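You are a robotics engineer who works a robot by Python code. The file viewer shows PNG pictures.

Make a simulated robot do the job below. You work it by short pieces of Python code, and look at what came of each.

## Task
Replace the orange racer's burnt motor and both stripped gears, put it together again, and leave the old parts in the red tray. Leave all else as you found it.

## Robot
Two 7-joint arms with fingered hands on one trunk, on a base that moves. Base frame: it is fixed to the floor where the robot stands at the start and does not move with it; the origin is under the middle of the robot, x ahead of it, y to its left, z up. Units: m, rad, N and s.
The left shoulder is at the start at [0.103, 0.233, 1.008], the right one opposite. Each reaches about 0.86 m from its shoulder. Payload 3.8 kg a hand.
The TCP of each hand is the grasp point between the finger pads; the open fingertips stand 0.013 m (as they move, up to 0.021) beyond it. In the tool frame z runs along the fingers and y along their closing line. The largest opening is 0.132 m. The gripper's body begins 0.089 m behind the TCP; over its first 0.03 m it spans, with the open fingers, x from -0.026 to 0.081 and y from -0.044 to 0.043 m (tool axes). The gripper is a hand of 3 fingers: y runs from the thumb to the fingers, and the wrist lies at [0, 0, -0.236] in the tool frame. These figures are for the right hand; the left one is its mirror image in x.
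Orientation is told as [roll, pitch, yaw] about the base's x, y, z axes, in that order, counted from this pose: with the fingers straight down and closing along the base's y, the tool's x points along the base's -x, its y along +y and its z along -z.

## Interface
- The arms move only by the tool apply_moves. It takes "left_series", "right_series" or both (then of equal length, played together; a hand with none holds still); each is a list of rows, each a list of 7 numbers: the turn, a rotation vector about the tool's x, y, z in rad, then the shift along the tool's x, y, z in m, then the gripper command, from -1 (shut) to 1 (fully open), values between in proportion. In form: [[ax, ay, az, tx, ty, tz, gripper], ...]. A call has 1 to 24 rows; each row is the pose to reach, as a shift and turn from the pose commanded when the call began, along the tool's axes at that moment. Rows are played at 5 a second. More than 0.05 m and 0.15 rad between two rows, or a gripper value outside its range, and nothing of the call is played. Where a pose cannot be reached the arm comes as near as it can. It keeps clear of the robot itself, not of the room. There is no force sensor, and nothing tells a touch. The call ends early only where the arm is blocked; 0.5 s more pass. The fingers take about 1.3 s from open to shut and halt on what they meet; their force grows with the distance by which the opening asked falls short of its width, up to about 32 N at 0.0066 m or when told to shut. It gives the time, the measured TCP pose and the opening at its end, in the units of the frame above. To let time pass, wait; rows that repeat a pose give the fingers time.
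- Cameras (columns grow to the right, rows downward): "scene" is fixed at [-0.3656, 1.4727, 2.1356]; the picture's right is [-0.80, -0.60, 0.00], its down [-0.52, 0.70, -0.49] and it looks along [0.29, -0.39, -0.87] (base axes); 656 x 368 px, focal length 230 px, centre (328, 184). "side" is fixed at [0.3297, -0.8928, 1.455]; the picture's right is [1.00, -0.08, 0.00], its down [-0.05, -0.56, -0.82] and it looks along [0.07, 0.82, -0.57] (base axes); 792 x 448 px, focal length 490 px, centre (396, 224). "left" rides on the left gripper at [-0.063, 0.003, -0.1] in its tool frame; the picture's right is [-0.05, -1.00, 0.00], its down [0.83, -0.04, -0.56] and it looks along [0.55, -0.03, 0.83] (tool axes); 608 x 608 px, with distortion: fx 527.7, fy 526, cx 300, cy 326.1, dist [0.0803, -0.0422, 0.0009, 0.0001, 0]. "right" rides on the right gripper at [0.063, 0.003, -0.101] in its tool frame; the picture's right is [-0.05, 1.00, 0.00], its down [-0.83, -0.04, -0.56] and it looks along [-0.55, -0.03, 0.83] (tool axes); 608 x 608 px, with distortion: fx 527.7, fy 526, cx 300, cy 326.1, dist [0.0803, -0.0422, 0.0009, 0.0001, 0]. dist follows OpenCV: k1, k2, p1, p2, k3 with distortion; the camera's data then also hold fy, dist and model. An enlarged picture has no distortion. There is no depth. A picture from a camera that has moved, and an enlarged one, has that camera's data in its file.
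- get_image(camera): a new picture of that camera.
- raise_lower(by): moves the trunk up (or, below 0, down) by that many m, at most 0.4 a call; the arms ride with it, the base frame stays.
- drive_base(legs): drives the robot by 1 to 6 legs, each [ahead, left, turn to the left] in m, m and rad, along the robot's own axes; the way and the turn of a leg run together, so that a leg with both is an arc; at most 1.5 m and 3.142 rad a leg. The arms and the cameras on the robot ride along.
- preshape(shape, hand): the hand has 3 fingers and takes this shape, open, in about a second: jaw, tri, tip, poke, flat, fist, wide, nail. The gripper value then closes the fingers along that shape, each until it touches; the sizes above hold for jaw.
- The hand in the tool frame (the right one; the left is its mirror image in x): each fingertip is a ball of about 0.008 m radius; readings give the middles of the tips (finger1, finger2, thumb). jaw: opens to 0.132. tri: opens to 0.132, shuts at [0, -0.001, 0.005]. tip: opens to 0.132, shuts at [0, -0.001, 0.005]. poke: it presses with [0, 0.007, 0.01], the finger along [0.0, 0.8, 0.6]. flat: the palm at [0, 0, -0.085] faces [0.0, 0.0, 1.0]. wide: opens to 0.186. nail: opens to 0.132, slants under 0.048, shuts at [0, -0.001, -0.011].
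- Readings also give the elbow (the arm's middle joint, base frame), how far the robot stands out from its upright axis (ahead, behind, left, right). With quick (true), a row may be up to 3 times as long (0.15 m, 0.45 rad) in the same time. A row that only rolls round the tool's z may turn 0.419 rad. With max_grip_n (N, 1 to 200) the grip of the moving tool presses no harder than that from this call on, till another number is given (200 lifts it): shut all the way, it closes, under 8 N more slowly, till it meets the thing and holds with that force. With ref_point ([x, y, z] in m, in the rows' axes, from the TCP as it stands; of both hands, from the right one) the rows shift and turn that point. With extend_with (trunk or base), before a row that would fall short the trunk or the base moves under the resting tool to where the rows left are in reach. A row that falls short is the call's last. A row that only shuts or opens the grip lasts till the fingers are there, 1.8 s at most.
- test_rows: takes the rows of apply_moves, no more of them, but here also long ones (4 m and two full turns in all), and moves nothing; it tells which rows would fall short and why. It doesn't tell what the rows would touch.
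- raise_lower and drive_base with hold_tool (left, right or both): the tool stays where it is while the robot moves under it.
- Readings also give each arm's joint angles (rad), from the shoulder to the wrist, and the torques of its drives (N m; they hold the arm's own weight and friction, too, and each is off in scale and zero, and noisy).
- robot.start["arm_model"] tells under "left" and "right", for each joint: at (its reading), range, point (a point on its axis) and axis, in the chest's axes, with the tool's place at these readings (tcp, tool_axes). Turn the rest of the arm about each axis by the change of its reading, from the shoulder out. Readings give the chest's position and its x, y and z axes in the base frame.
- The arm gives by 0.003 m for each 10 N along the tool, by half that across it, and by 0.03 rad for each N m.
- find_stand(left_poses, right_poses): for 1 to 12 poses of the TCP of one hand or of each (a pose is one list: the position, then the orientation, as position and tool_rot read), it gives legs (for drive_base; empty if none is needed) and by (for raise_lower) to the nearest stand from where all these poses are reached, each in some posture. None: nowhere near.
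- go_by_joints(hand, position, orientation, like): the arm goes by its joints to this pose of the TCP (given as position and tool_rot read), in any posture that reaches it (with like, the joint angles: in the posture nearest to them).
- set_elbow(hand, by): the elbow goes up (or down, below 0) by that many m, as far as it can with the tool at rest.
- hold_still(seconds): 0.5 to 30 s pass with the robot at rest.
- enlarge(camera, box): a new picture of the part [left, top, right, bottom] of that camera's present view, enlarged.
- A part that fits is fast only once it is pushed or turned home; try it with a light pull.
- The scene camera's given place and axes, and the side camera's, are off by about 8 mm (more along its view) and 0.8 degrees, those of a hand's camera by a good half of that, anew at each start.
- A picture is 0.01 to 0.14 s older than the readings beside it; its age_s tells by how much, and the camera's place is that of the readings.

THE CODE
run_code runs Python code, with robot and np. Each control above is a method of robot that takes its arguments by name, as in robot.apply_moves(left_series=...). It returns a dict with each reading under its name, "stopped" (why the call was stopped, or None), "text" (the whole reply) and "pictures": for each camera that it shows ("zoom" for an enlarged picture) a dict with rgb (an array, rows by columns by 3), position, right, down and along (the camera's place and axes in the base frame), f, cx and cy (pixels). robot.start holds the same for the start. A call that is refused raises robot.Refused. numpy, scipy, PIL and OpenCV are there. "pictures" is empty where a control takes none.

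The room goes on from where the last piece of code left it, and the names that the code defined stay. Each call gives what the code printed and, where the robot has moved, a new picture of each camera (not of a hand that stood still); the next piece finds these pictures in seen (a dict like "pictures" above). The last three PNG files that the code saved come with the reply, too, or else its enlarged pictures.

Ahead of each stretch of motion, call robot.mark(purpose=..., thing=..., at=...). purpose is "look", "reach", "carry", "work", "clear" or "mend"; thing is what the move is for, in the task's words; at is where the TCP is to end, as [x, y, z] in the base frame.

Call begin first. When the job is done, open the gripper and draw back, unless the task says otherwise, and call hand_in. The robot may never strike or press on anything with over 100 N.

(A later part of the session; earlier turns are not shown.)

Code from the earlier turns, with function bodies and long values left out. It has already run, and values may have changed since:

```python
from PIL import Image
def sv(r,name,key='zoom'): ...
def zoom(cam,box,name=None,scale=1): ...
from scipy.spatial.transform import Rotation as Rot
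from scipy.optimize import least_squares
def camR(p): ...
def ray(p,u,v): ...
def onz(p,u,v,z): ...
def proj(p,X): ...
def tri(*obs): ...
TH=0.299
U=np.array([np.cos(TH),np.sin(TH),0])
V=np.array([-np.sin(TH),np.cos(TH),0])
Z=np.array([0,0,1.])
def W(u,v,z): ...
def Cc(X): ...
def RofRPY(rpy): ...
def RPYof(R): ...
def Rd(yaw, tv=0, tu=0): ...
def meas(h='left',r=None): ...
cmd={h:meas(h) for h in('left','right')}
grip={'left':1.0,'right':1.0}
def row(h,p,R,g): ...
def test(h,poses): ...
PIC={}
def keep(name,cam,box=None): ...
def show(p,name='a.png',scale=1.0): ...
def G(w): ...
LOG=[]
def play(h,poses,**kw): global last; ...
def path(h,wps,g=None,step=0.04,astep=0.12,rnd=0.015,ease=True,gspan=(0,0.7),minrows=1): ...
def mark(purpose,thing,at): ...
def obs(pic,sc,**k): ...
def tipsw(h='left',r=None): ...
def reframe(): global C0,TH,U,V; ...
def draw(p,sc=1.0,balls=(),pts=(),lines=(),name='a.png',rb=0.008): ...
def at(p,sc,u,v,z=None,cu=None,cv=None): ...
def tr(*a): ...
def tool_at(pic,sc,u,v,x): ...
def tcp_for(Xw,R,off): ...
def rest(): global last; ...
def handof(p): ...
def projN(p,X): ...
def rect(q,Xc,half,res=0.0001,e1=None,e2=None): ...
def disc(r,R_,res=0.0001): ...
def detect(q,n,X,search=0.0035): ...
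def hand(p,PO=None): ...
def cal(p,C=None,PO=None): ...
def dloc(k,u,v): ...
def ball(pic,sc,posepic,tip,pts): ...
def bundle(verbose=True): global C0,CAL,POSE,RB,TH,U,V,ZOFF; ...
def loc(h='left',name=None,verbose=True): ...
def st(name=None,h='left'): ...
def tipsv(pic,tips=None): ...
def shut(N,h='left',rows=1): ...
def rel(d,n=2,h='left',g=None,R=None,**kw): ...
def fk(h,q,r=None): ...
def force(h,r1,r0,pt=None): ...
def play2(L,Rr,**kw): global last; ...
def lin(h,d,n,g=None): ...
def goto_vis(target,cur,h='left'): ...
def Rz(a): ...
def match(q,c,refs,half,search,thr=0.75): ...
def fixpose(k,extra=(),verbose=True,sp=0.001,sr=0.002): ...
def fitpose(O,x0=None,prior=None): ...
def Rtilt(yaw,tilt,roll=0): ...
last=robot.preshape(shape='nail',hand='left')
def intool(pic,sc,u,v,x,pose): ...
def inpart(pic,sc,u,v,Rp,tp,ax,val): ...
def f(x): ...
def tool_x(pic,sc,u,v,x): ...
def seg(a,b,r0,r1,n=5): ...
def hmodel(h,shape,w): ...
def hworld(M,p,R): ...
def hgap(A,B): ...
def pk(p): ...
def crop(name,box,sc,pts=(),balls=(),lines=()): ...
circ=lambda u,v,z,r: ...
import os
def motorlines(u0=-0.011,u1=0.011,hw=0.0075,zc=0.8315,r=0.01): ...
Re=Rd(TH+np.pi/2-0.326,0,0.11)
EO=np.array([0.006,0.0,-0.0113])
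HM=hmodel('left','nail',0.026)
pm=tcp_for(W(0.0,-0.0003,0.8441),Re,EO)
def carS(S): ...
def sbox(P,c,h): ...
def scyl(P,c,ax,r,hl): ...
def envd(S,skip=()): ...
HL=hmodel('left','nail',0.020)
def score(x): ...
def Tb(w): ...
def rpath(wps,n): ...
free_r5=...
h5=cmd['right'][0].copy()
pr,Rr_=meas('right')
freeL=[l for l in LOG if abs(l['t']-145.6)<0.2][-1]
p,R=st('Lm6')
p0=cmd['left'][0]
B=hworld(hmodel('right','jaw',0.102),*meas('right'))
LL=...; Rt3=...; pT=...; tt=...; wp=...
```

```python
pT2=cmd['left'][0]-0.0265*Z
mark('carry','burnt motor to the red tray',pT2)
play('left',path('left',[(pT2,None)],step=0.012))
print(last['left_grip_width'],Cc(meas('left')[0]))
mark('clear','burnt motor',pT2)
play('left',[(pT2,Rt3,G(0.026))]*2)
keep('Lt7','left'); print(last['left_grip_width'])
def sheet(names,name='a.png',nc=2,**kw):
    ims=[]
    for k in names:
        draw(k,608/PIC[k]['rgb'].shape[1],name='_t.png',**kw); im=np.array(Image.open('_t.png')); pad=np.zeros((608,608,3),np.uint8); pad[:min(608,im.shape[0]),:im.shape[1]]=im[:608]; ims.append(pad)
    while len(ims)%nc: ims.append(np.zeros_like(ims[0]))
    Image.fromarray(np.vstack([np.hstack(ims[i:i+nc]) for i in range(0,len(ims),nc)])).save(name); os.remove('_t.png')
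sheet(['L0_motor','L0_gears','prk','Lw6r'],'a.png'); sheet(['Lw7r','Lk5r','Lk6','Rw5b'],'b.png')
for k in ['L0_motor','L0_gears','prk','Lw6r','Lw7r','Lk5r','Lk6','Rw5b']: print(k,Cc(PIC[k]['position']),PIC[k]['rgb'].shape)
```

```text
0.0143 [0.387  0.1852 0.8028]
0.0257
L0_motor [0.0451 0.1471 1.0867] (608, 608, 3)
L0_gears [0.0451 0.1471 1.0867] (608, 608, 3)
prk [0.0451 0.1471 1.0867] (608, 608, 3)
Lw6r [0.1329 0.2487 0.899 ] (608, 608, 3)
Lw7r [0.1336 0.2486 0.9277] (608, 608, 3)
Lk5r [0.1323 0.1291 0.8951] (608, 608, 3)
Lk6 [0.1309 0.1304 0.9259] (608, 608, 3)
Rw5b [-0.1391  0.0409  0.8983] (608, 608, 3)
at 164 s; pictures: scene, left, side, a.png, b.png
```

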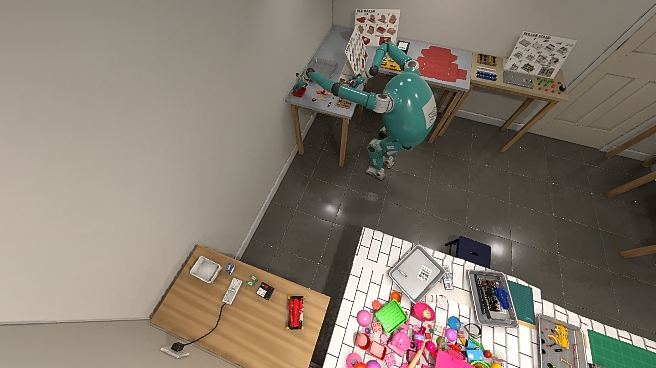

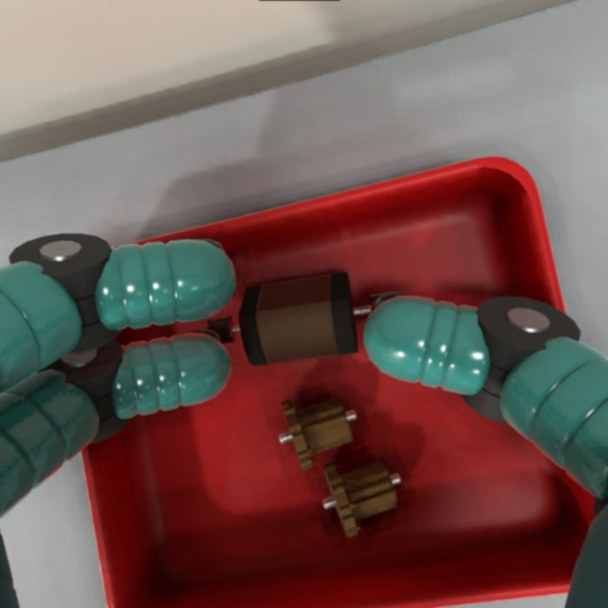

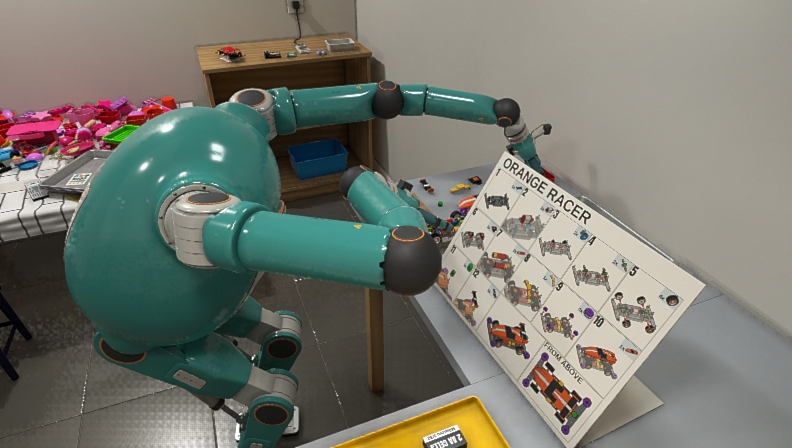

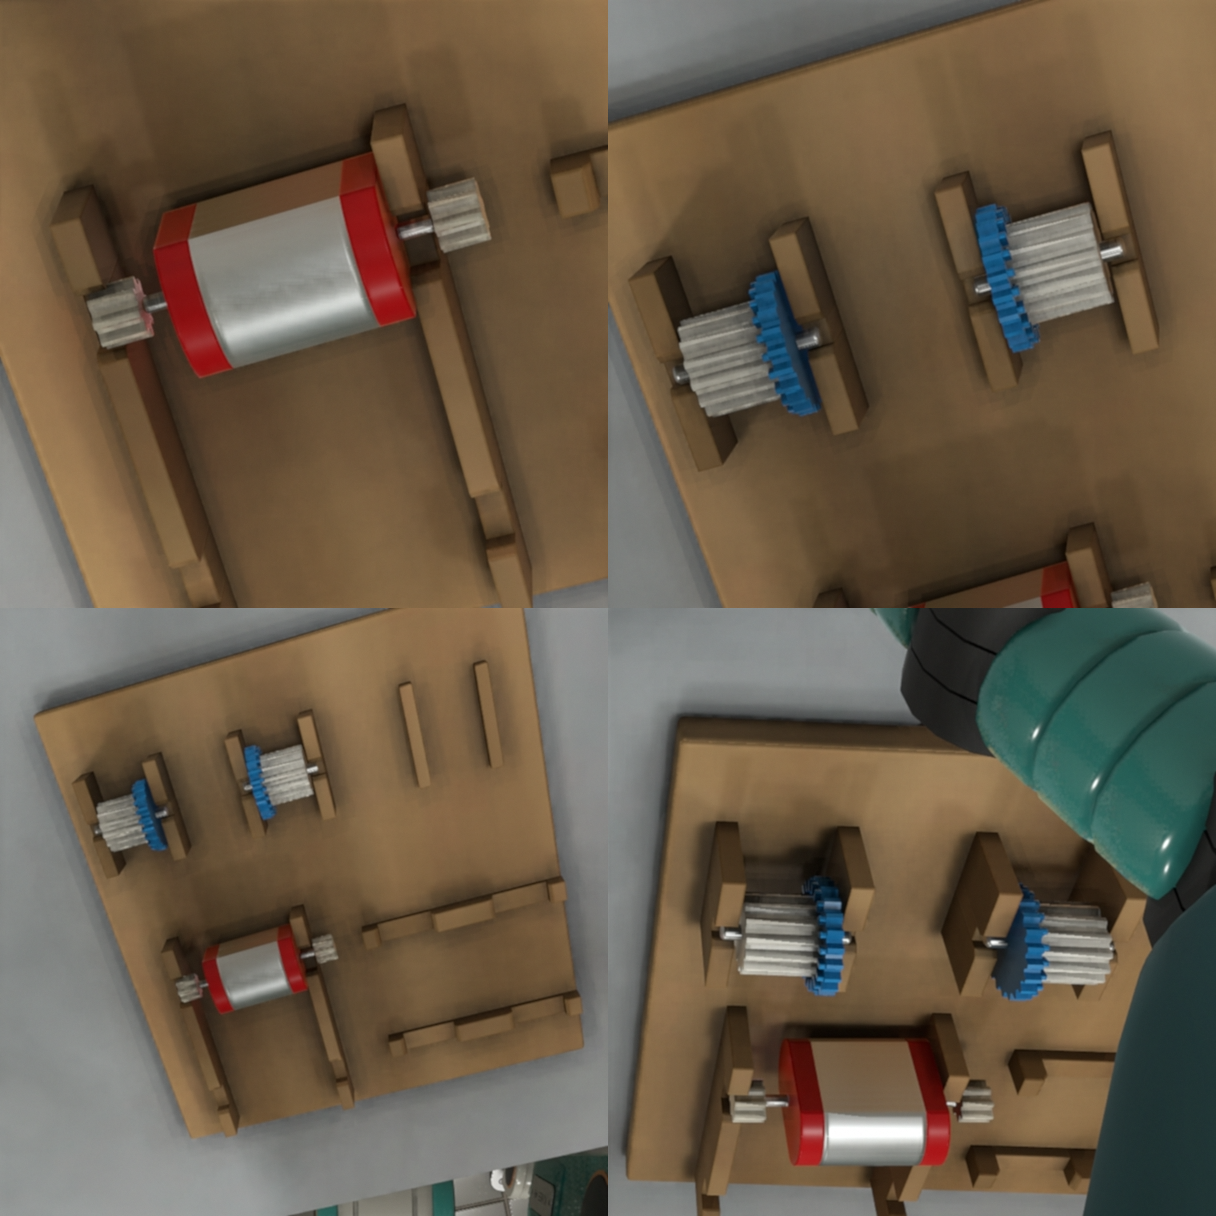

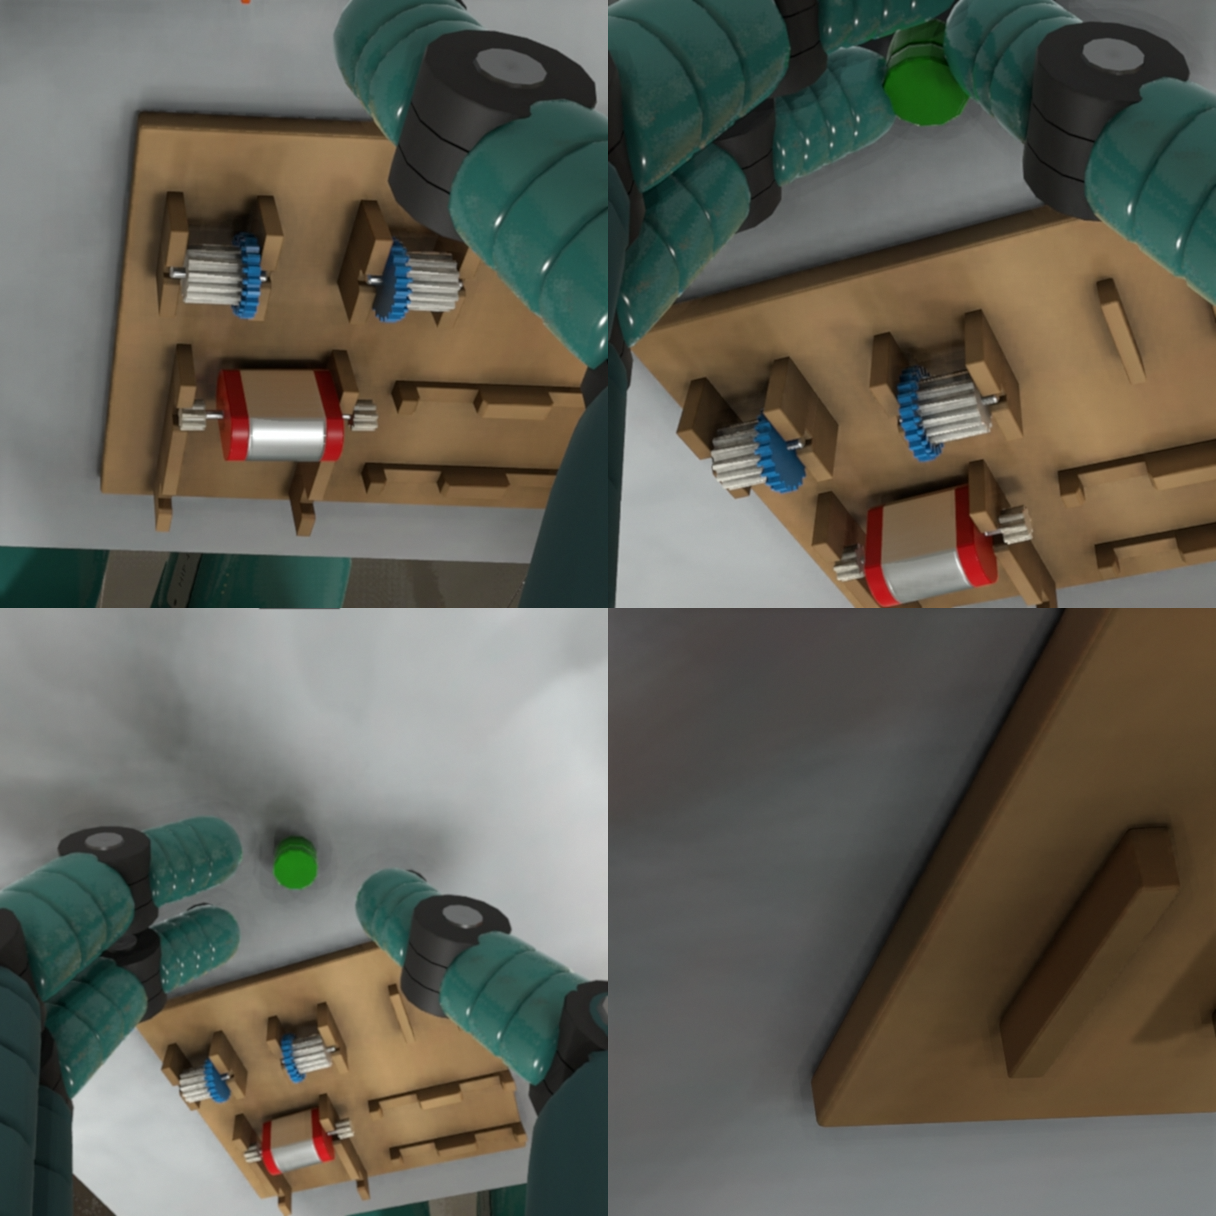

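```python
T=lambda *a: tr(*[(k,1,u,v) for k,u,v in a])
print('motor corner +v far',T(('L0_motor',156,249),('Lw6r',793-608,1109-608),('Lw7r',229,418)))
print('motor corner -v far',T(('L0_motor',375,186),('Lw6r',950-608,1112-608),('Lw7r',343,419),('Lk5r',981-608,545)))
print('shaft +v (at pinion)',T(('L0_motor',148,305),('Lw6r',766-608,1103-608),('Lw7r',206,416)))
print('shaft -v (at pinion)',T(('L0_motor',432,224),('Lw6r',962-608,1106-608),('Lw7r',352,418)))
print('rail +v top far',T(('L0_motor',68,220),('Lw6r',742-608,1064-608),('Lw7r',187,381)))
print('rail -v top far',T(('L0_motor',391,135),('Lw6r',958-608,1069-608),('Lw7r',350,385),('Lk5r',985-608,514)))
print('gearF stub +v end',T(('L0_gears',674-608,378),('Lw6r',718-608,934-608),('Lw7r',170,273)))
print('gearF stub -v end',T(('L0_gears',820-608,338),('Lw6r',854-608,940-608),('Lw7r',268,280),('Lk5r',804-608,442)))
print('gearR stub +v end',T(('L0_gears',977-608,289),('Lw6r',985-608,943-608),('Lw7r',365,281)))
print('gearR stub -v end',T(('L0_gears',1124-608,249),('Lk5r',1001-608,399)))
print('gear rail top',T(('L0_gears',645-608,278),('Lw6r',731-608,881-608),('Lw7r',178,231)),T(('L0_gears',951-608,190),('Lw6r',1009-608,892-608),('Lw7r',381,240),('Lk5r',883-608,363)))
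print('board corner',T(('prk',36,715-608),('Lw6r',681-608,739-608),('Lw7r',140,126)))
```

```text
motor corner +v far (array([-0.0397,  0.2069,  0.8016]), [0.0, 0.0004, 0.0004])
motor corner -v far (array([-0.0384,  0.1814,  0.8023]), [0.0006, 0.0003, 0.0007, 0.0006])
shaft +v (at pinion) (array([-0.0467,  0.2105,  0.7965]), [0.0005, 0.0003, 0.0006])
shaft -v (at pinion) (array([-0.0452,  0.1768,  0.7969]), [0.0011, 0.0007, 0.0007])
rail +v top far (array([-0.0355,  0.2161,  0.796 ]), [0.0005, 0.0005, 0.0007])
rail -v top far (array([-0.035 ,  0.1792,  0.7968]), [0.0004, 0.0003, 0.0015, 0.0015])
gearF stub +v end (array([-0.0015,  0.2238,  0.7963]), [0.0007, 0.0002, 0.0008])
gearF stub -v end (array([-0.0009,  0.204 ,  0.7974]), [0.001, 0.0006, 0.0005, 0.0006])
gearR stub +v end (array([-0.001 ,  0.1834,  0.7965]), [0.0003, 0.0004, 0.0004])
gearR stub -v end (array([-0.0012,  0.1645,  0.7972]), [0.0, 0.0])
gear rail top (array([0.0104, 0.2232, 0.7962]), [0.0004, 0.0001, 0.0004]) (array([0.0107, 0.1828, 0.7954]), [0.0008, 0.0013, 0.0006, 0.0021])
board corner (array([0.0264, 0.2314, 0.7839]), [0.0003, 0.0002, 0.0003])
at 164 s; pictures: none, as the robot has not moved
```

```python
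Rq=Rd(TH-0.326+0.01,-0.11,0)
pq=tcp_for(W(-0.046,0.1942,0.8086),Rq,EO)
p0=cmd['left'][0]
wp=[(p0+0.05*Z-0.012*U,Rt3),(W(0.17,0.195,0.865),Rd(TH-0.31,-0.35)),(pq+0.045*Z+0.025*U,Rq),(pq+0.016*Z,Rq)]
LL=path('left',wp,rnd=0.018,step=0.044)
B=hworld(hmodel('right','jaw',0.102),*meas('right'))
print(len(LL),min(hgap(hworld(HM,*x[:2]),B) for x in LL+[(pq,Rq)]))
tt=test('left',[x[:2] for x in LL[1::2]]+[LL[-1][:2],(pq,Rq)]); print(tt[:100])
def motorat(c,yaw=0,roll=0,pitch=0):
    # c car coords; axis along u turned by yaw
    Rr=Rz(TH+yaw)@Rot.from_euler('xy',[roll,pitch]).as_matrix() if callable(Rz) else None
    a=np.arcsin(0.75); L=[]
    for s in (-0.012,0.012):
        P=[(s,-0.0075,0)]+[(s,0.01*np.sin(t),0.01*np.cos(t)) for t in np.linspace(-a,a,15)]+[(s,0.0075,0)]
        L.append([W(*c)+Rr@np.array(x) for x in P])
    L.append([W(*c)+Rr@np.array((s,0,0)) for s in (-0.022,-0.012)]); L.append([W(*c)+Rr@np.array((s,0,0)) for s in (0.022,0.012)])
    return L
if tt.startswith('every') and min(hgap(hworld(HM,*x[:2]),B)[0] for x in LL+[(pq,Rq)])>0.006:
    mark('reach','new motor',pq)
    play('left',LL)
    keep('Lq1','left'); keep('Lq1a','left',[170,150,450,430]); p,R=hand('Lq1'); print(Cc(p+R@EO),Cc(meas('left')[0]),Cc(cmd['left'][0]),last['left_fingertips'])
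    draw('Lq1a',1.5,lines=motorat((-0.046,0.1942,0.7963),np.pi/2),name='a.png')
    keep('Sc12','scene',[285,75,345,110]); show(PIC['Sc12'],'b.png',1.2)
```

```text
15 (0.008, 33, 18)
every row is in reach
left fingertips at the last pose, as now bent (base frame): [[0.444, 0.191, 0.
[-0.0456  0.1956  0.8241] [-0.0386  0.1931  0.814 ] [-0.0391  0.1923  0.814 ] [[-0.0113, 0.0212, -0.0091], [0.0116, 0.0212, -0.0109], [0.0004, -0.0216, -0.011]]
at 168 s; pictures: scene, left, side, a.png, b.png
```

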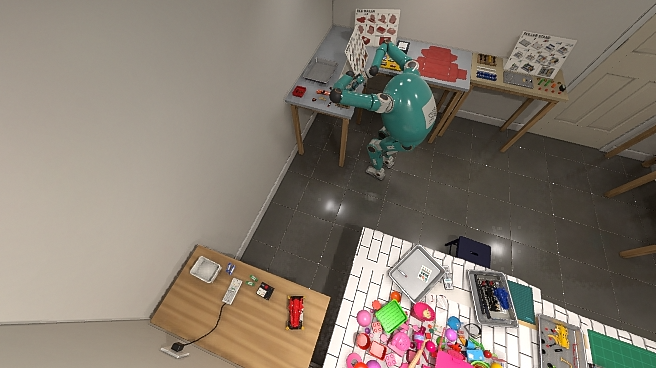

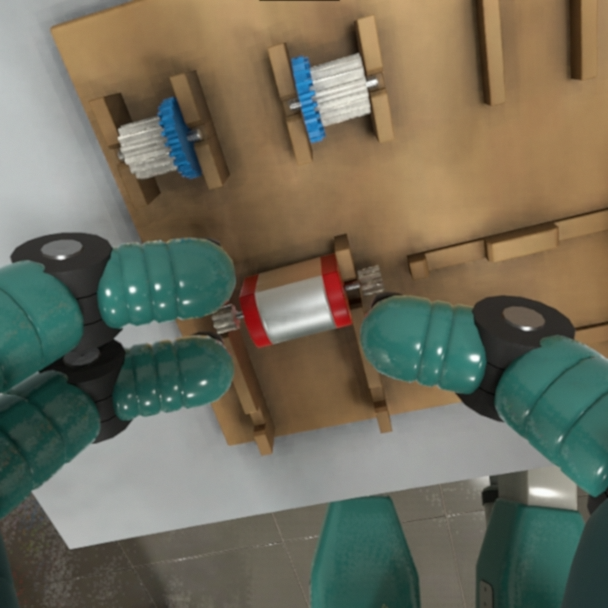

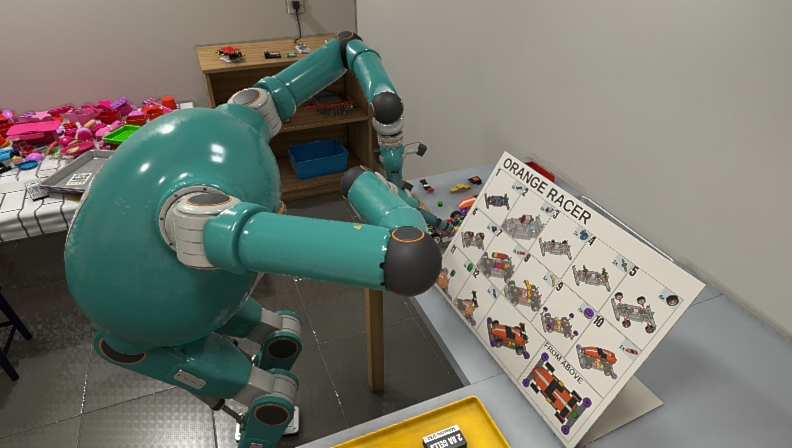

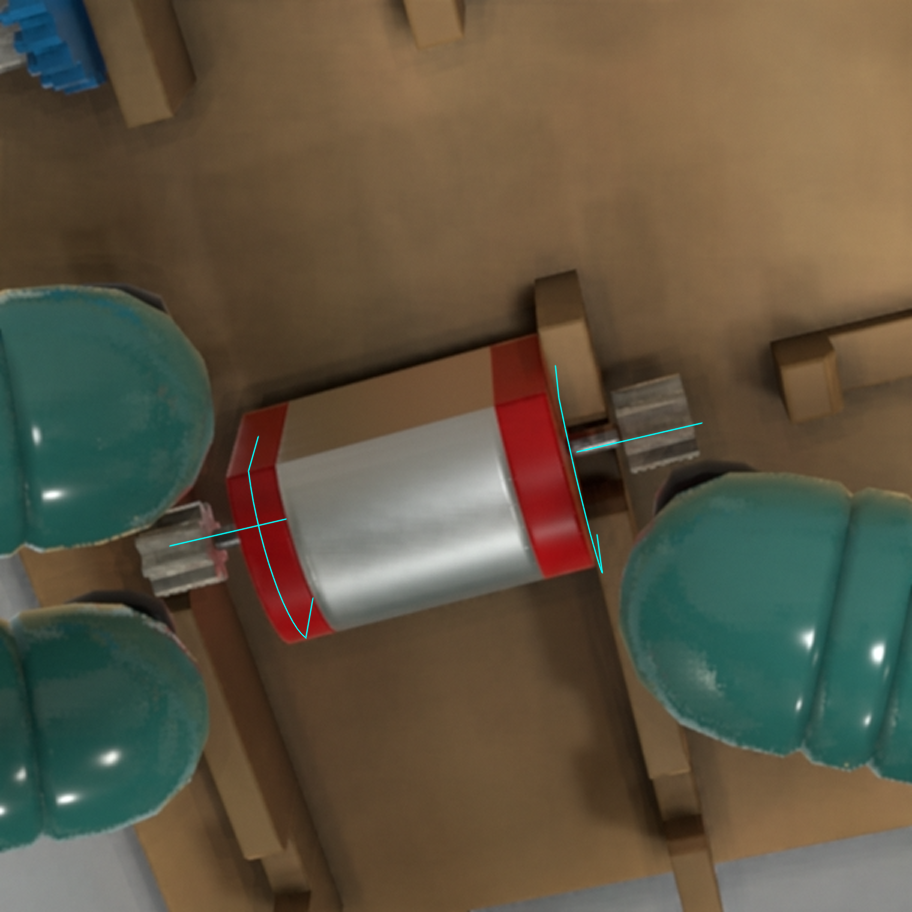

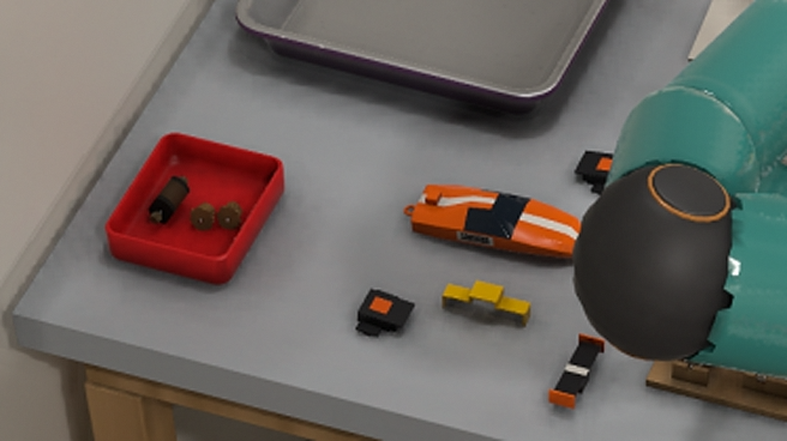

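```python
def fitp(obs,x0,w=None,prior=None):
    """obs: (pic,sc,u,v,model xyz). pose x=(u,v,z,rx,ry,rz) in the car frame (z absolute)"""
    RC=np.c_[U,V,Z]
    def pts(x,m): return W(*x[:3])+RC@Rot.from_euler('xyz',x[3:]).as_matrix()@np.array(m)
    O=[(ray(cal(k),(u+.5)/sc-.5,(v+.5)/sc-.5),m) for k,sc,u,v,m in obs]
    def res(x):
        r=[]
        for (o,d),m in O:
            d=d/np.linalg.norm(d); e=pts(x,m)-o; r+=list((e-d*(e@d))/0.00012)
        if prior is not None: r+=list((x-np.array(x0))/np.array(prior))
        return np.array(r)
    s=least_squares(res,np.array(x0,float),x_scale=0.001); r=res(s.x)[:3*len(O)].reshape(-1,3)
    return s.x,(np.linalg.norm(r,axis=1)*0.12).round(2)
# model x = motor axis (+x -> +v on the rack), y -> -u
MC=lambda sx,sy,sz:(sx*0.012,sy*0.0075,sz*0.0066)
O=[('Lq1a',1.5,228,477,MC(1,-1,1)),('Lq1a',1.5,547,393,MC(-1,-1,1)),('Lq1a',1.5,290,643,MC(1,1,1)),('Lq1a',1.5,592,569,MC(-1,1,1)),('Lq1a',1.5,243,413,MC(1,-1,-1)),('Lq1a',1.5,538,334,MC(-1,-1,-1))]
x,e=fitp(O,(-0.046,0.1942,0.7963,0,0,np.pi/2),prior=(1,1,0.001,1,0.01,1)); print(x,e)
p,R=hand('Lq1'); print(Cc(p+R@EO))
L=motorat(x[:3],x[5],x[3],x[4]); draw('Lq1a',1.5,lines=L,name='a.png')
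```

```text
[-0.0448  0.195   0.7988  0.0143 -0.0232  1.587 ] [0.14 0.23 0.24 0.2  0.4  0.25]
[-0.0456  0.1956  0.8241]
at 168 s; pictures: a.png
```

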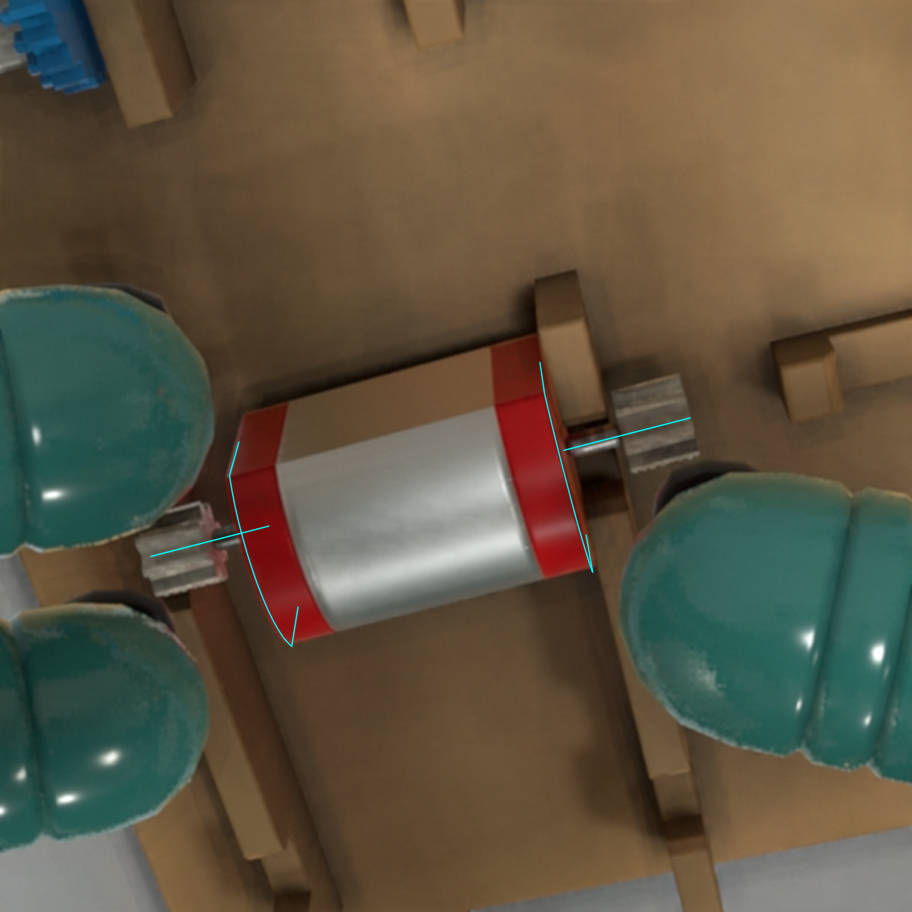

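```python
pq=cmd['left'][0]-0.0151*Z-0.0003*U-0.0003*V
mark('reach','new motor',pq)
play('left',path('left',[(pq,Rq)],step=0.007,minrows=3)+[(pq,Rq,G(0.019)),(pq,Rq,G(0.013)),(pq,Rq,G(0.013))],max_grip_n=16)
keep('Lq2','left'); keep('Lq2a','left',[190,200,410,420]); p,R=hand('Lq2'); print(Cc(p+R@EO),last['left_grip_width'],last['left_fingertips'])
Image.fromarray(np.hstack([PIC['Lm2a']['rgb'],PIC['Lq2a']['rgb']])).save('a.png')
```

```text
[-0.0453  0.193   0.81  ] 0.0138 [[-0.0123, 0.0066, -0.0132], [0.0119, 0.0196, -0.0098], [-0.0002, -0.0164, -0.012]]
at 170 s; pictures: scene, left, side, a.png
```

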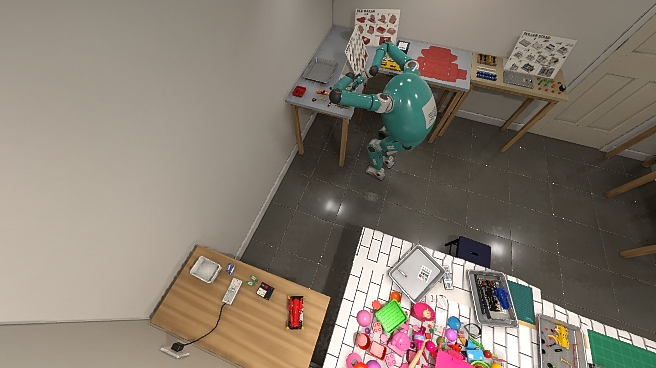

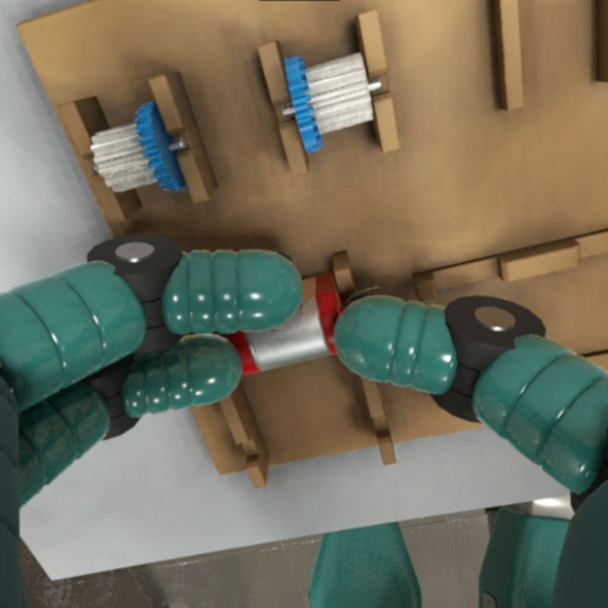

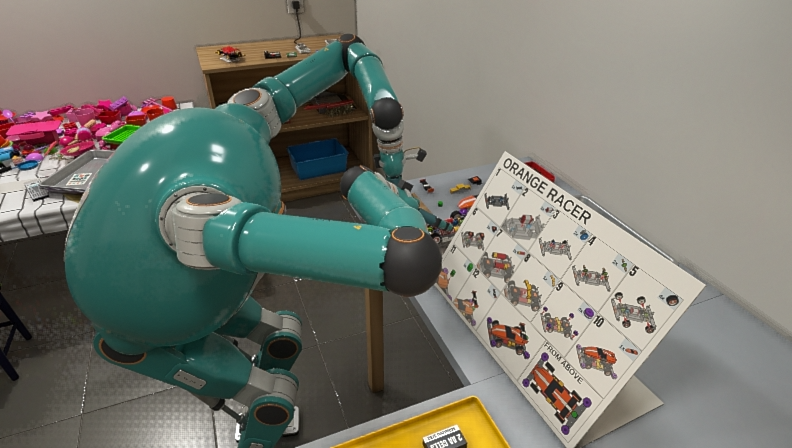

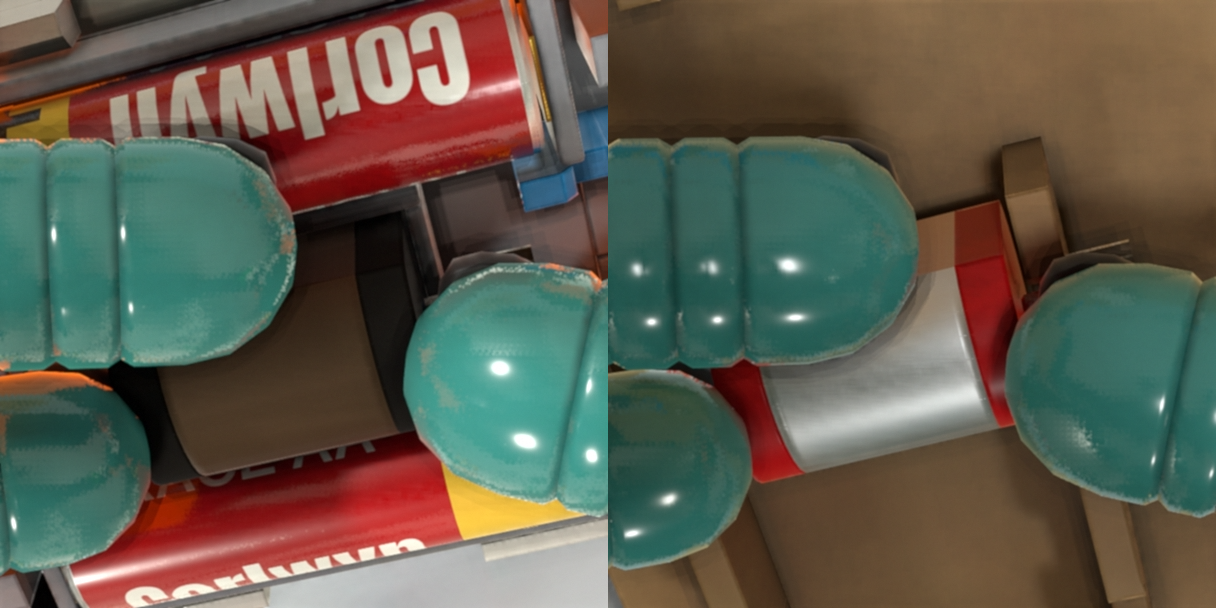

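```python
pm=tcp_for(W(0.0,-0.0003,0.8441),Re,EO)
wp=[(pq+0.024*Z,Rq),(W(0.02,0.165,0.872),Rd(TH+0.05,-0.08,0.03)),(W(0.045,0.07,0.888),Rd(TH+0.75,-0.02,0.08)),(pm+0.044*Z+0.008*U+0.004*V,Re),(pm+0.016*Z,Re)]
LL=path('left',wp,rnd=0.011,step=0.034,astep=0.125)
HLm=np.vstack([HL,[[0.0045,0.0,0.001,0.015]]])
print(len(LL),[hgap(hworld(HLm,*x[:2]),B)[0] for x in LL],Cc(LL[0][0]),Cc(LL[1][0]),Cc(LL[2][0]))
tt=test('left',[x[:2] for x in LL[1::2]]+[LL[-1][:2],(pm,Re)]); print(tt[:100])
if tt.startswith('every') and min(hgap(hworld(HL,*x[:2]),B)[0] for x in LL)>0.006:
    mark('carry','new motor',pm)
    play('left',LL)
    p,R=st('Lq3'); print('mid',Cc(p+R@EO)); keep('Lq3a','left',[190,180,410,400]); keep('Rq3','right',[30,210,250,430])
    keep('Rq3f','right'); fixpose('Rq3f')
    show(PIC['Lq3a'],'a.png',1.5); show(PIC['Rq3'],'b.png',1.5)
```

```text
19 [0.0159, 0.0116, 0.0075, 0.0141, 0.0329, 0.0506, 0.0517, 0.0466, 0.0457, 0.049, 0.0483, 0.0505, 0.0495, 0.0468, 0.0327, 0.0214, 0.0087, 0.0003, -0.0018] [-0.0394  0.192   0.8027] [-0.0393  0.192   0.8142] [-0.033   0.1891  0.8282]
every row is in reach
left fingertips at the last pose, as now bent (base frame): [[0.521, 0.016, 0.
 marks ['rP', 'fM', 'hrP1', 'hrM1', 'hrM2', 'hfP2'] res [0.7 0.7 1.5] corr [ 0.0004 -0.0011  0.0022 -0.0002  0.0018 -0.0008]
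t 174.6 vis [0.0003 0.0065 0.8495] read [0.0011 0.0051 0.8497] cmd [0.0019 0.0066 0.8495] rpy [ 0.0302 -0.1048  1.5401] w 0.0145
 tips tool [[-0.0125, 0.0108, -0.0137], [0.0119, 0.019, -0.0102], [0.0005, -0.0171, -0.011]] car [[-0.006, 0.0202, 0.8648], [-0.0216, 0.0003, 0.859], [0.0162, -0.0007, 0.8599]]
 tau [16.54, 5.6, 5.5, -1.57, -0.07, 0.14, -0.07] q [2.461, 0.674, -1.672, 1.438, -1.178, 1.508, 1.187]
mid [-0.0017 -0.0004  0.8601]
 marks ['hfP1', 'hfP2'] res [0.  0.2 0.4] corr [ 0.      0.0003  0.0001  0.0015 -0.0001 -0.0003]
at 175 s; pictures: scene, left, side, a.png, b.png
```

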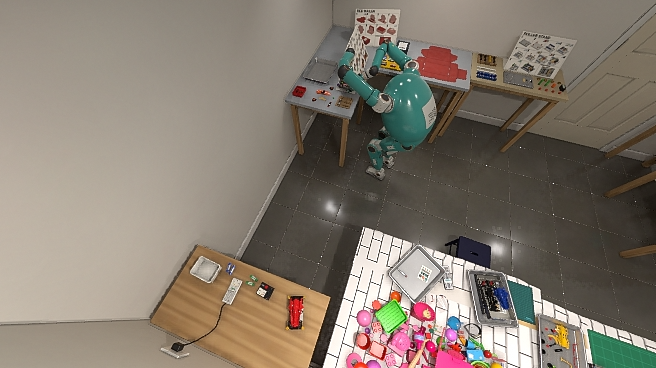

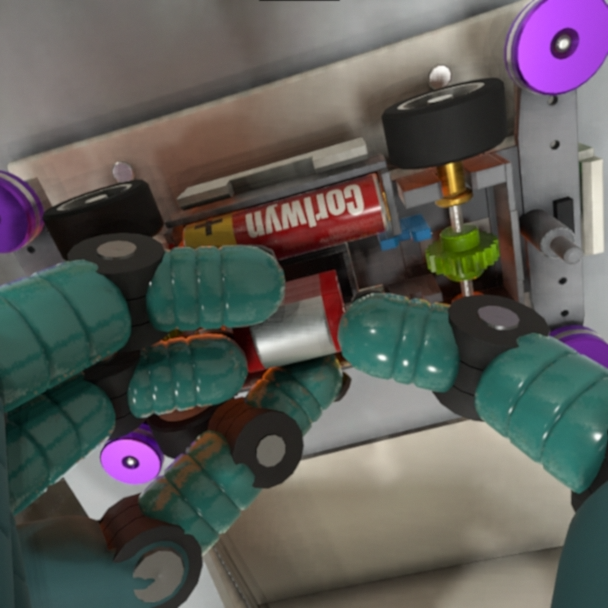

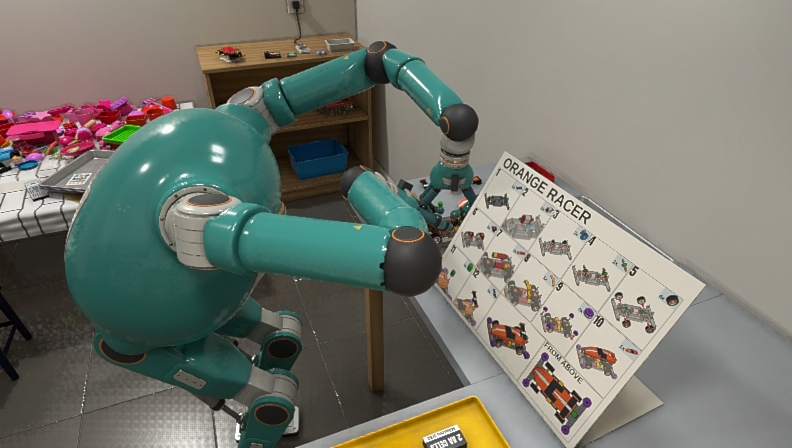

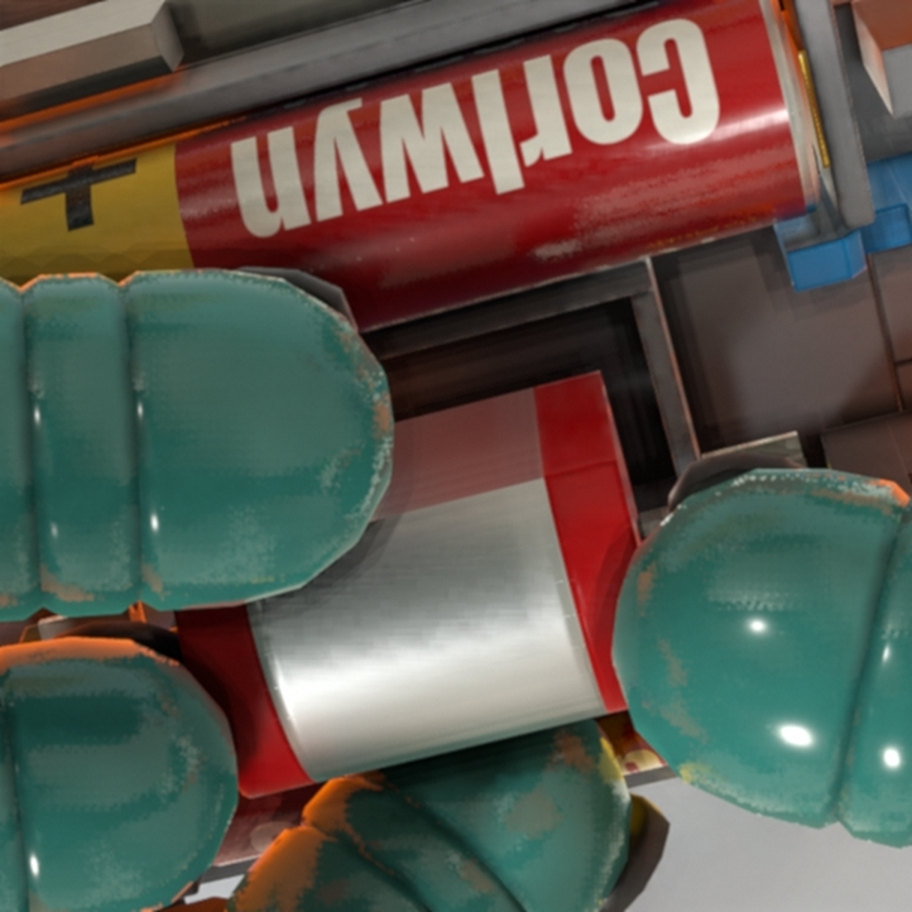

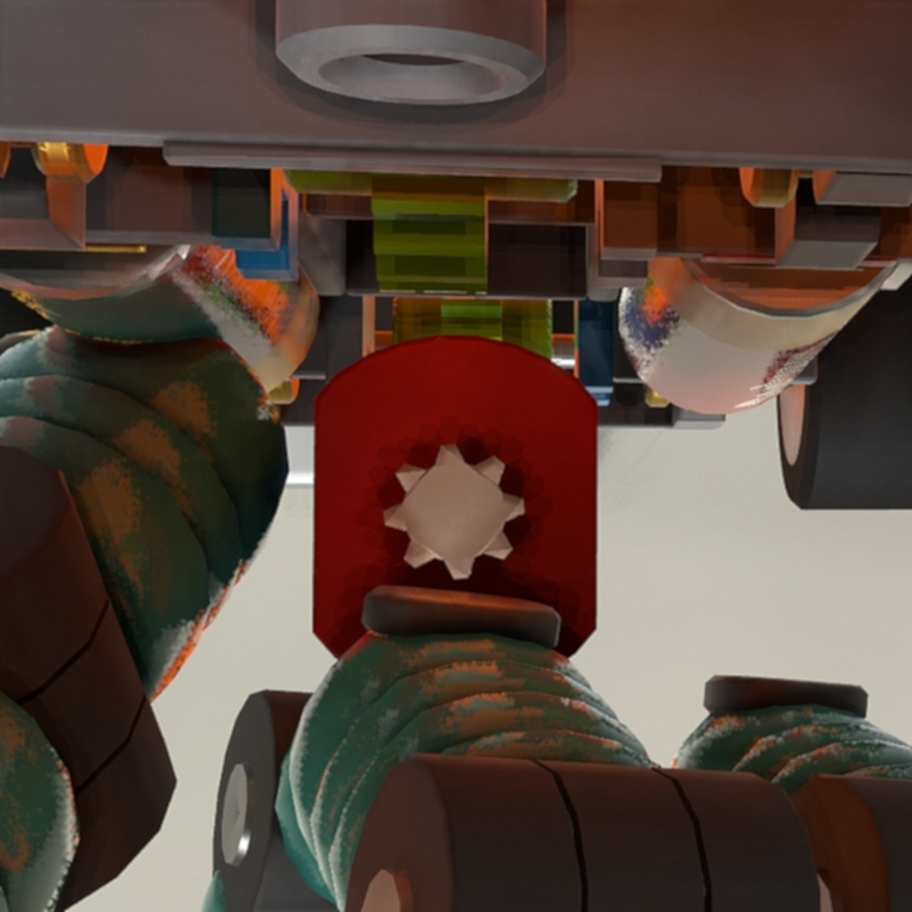

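```python
hl=0.0123; bd=0.0087
def MM(x,sy,sz): return (x,sy*0.0075,sz*0.0066)
Oold=[('Lm1a',1.5,541,408,MM(hl,1,1)),('Lm1a',1.5,498,420,MM(bd,1,1)),('Lm1a',1.5,541,591,MM(bd,-1,1)),('Lm1a',1.5,330,639,MM(-bd,-1,1)),('Lm1a',1.5,275,468,MM(-bd,1,1)),('Lm1a',1.5,228,481,MM(-hl,1,1))]
print('old',fitp(Oold,(0,0,0.8326,0,0,0),prior=(1,1,0.0002,0.005,0.005,1)))
Oold=[('Lm2a',1.5,600,402,MM(hl,1,1)),('Lm2a',1.5,535,412,MM(bd,1,1)),('Lm2a',1.5,596,650,MM(bd,-1,1)),('Lm2a',1.5,302,712,MM(-bd,-1,1))]
print('old',fitp(Oold,(0,0,0.8326,0,0,0),prior=(1,1,0.0002,0.005,0.005,1)))
OL=[('Lq3a',1.5,599,371,MM(hl,1,-1)),('Lq3a',1.5,535,388,MM(bd,1,-1)),('Lq3a',1.5,613,461,MM(hl,1,1)),('Lq3a',1.5,542,478,MM(bd,1,1)),('Lq3a',1.5,606,713,MM(bd,-1,1)),('Lq3a',1.5,310,783,MM(-bd,-1,1)),('Lq3a',1.5,243,797,MM(-hl,-1,1))]
OR=[('Rq3',1.5,315,402,MM(-hl,-1,-1)),('Rq3',1.5,597,404,MM(-hl,1,-1)),('Rq3',1.5,313,632,MM(-hl,-1,1)),('Rq3',1.5,596,630,MM(-hl,1,1)),('Rq3',1.5,454,511,(-0.0225,0,0))]
print('L',fitp(OL,(0,0,0.848,0,0,0))); print('LR',fitp(OL+OR,(0,0,0.848,0,0,0)))
print('posts',at('Rq3',1.5,298,279,cu=-0.0227),at('Rq3',1.5,598,287,cu=-0.0227),'spur',at('Rq3',1.5,375,280,cu=-0.042),at('Rq3',1.5,487,280,cu=-0.042),'rear spur',at('Rq3',1.5,441,320,cu=0.036),at('Rq3',1.5,503,320,cu=0.036))
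print('front face',at('Rq3',1.5,315,402,cu=-0.0135),at('Rq3',1.5,597,404,cu=-0.0135))
```

```text
old (array([ 0.    ,  0.0001,  0.8322,  0.0007, -0.003 , -0.0132]), array([0.41, 0.16, 0.29, 0.18, 0.34, 0.21]))
old (array([-0.0001,  0.0003,  0.8324,  0.0024, -0.0021, -0.0133]), array([0.23, 0.07, 0.19, 0.24]))
L (array([-0.002 ,  0.0002,  0.8456, -0.016 ,  0.0289, -0.025 ]), array([0.14, 0.12, 0.11, 0.14, 0.18, 0.17, 0.19]))
LR (array([-0.002 ,  0.0002,  0.8456, -0.0036,  0.0268, -0.0174]), array([0.18, 0.14, 0.18, 0.1 , 0.21, 0.09, 0.33, 0.38, 0.39, 0.43, 0.29, 0.12]))
posts [-0.0227 -0.0072  0.8344] [-0.0227  0.0076  0.8345] spur [-0.042  -0.0022  0.8375] [-0.042   0.0024  0.8374] rear spur [ 0.036  -0.0024  0.8279] [0.036  0.0022 0.8278]
front face [-0.0135 -0.0071  0.8397] [-0.0135  0.0078  0.8396]
at 175 s; pictures: none, as the robot has not moved
```

```python
Re2=Rot.from_rotvec(V*-0.012).as_matrix()@Re
c0=W(-0.002,0.0002,0.846); p0=cmd['left'][0]
p1=c0+Rot.from_rotvec(V*-0.012).as_matrix()@(p0-c0)+0.0020*U-0.0045*Z
mark('carry','new motor',p1-0.009*Z)
play('left',[(p1+0.003*Z-0.0003*U,Re2,grip['left']),(p1,Re2,grip['left'])])
p,R=st('Lq4'); print('mid',Cc(p+R@EO)); keep('Lq4a','left',[190,180,410,400]); keep('Rq4','right',[30,210,250,430])
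show(PIC['Lq4a'],'a.png',1.5); show(PIC['Rq4'],'b.png',1.5)
```

```text
marks ['rP', 'fM', 'hrP1', 'hrM1', 'hrM2', 'hfP2'] res [0.7 0.7 1.4] corr [ 0.0004 -0.0006  0.0012  0.0002  0.0012 -0.0002]
t 175.3 vis [0.0029 0.0071 0.8452] read [0.0023 0.0071 0.8456] cmd [0.0039 0.0066 0.845 ] rpy [ 0.0225 -0.1109  1.5413] w 0.0145
 tips tool [[-0.0125, 0.0108, -0.0137], [0.0119, 0.019, -0.0102], [0.0005, -0.0171, -0.011]] car [[-0.0035, 0.0208, 0.8605], [-0.0191, 0.0008, 0.8545], [0.0187, -0.0001, 0.8557]]
 tau [16.52, 4.35, 5.54, -2.38, -0.1, 0.06, -0.05] q [2.457, 0.67, -1.677, 1.44, -1.19, 1.503, 1.189]
mid [0.0008 0.0002 0.8558]
at 175 s; pictures: scene, left, side, a.png, b.png
```

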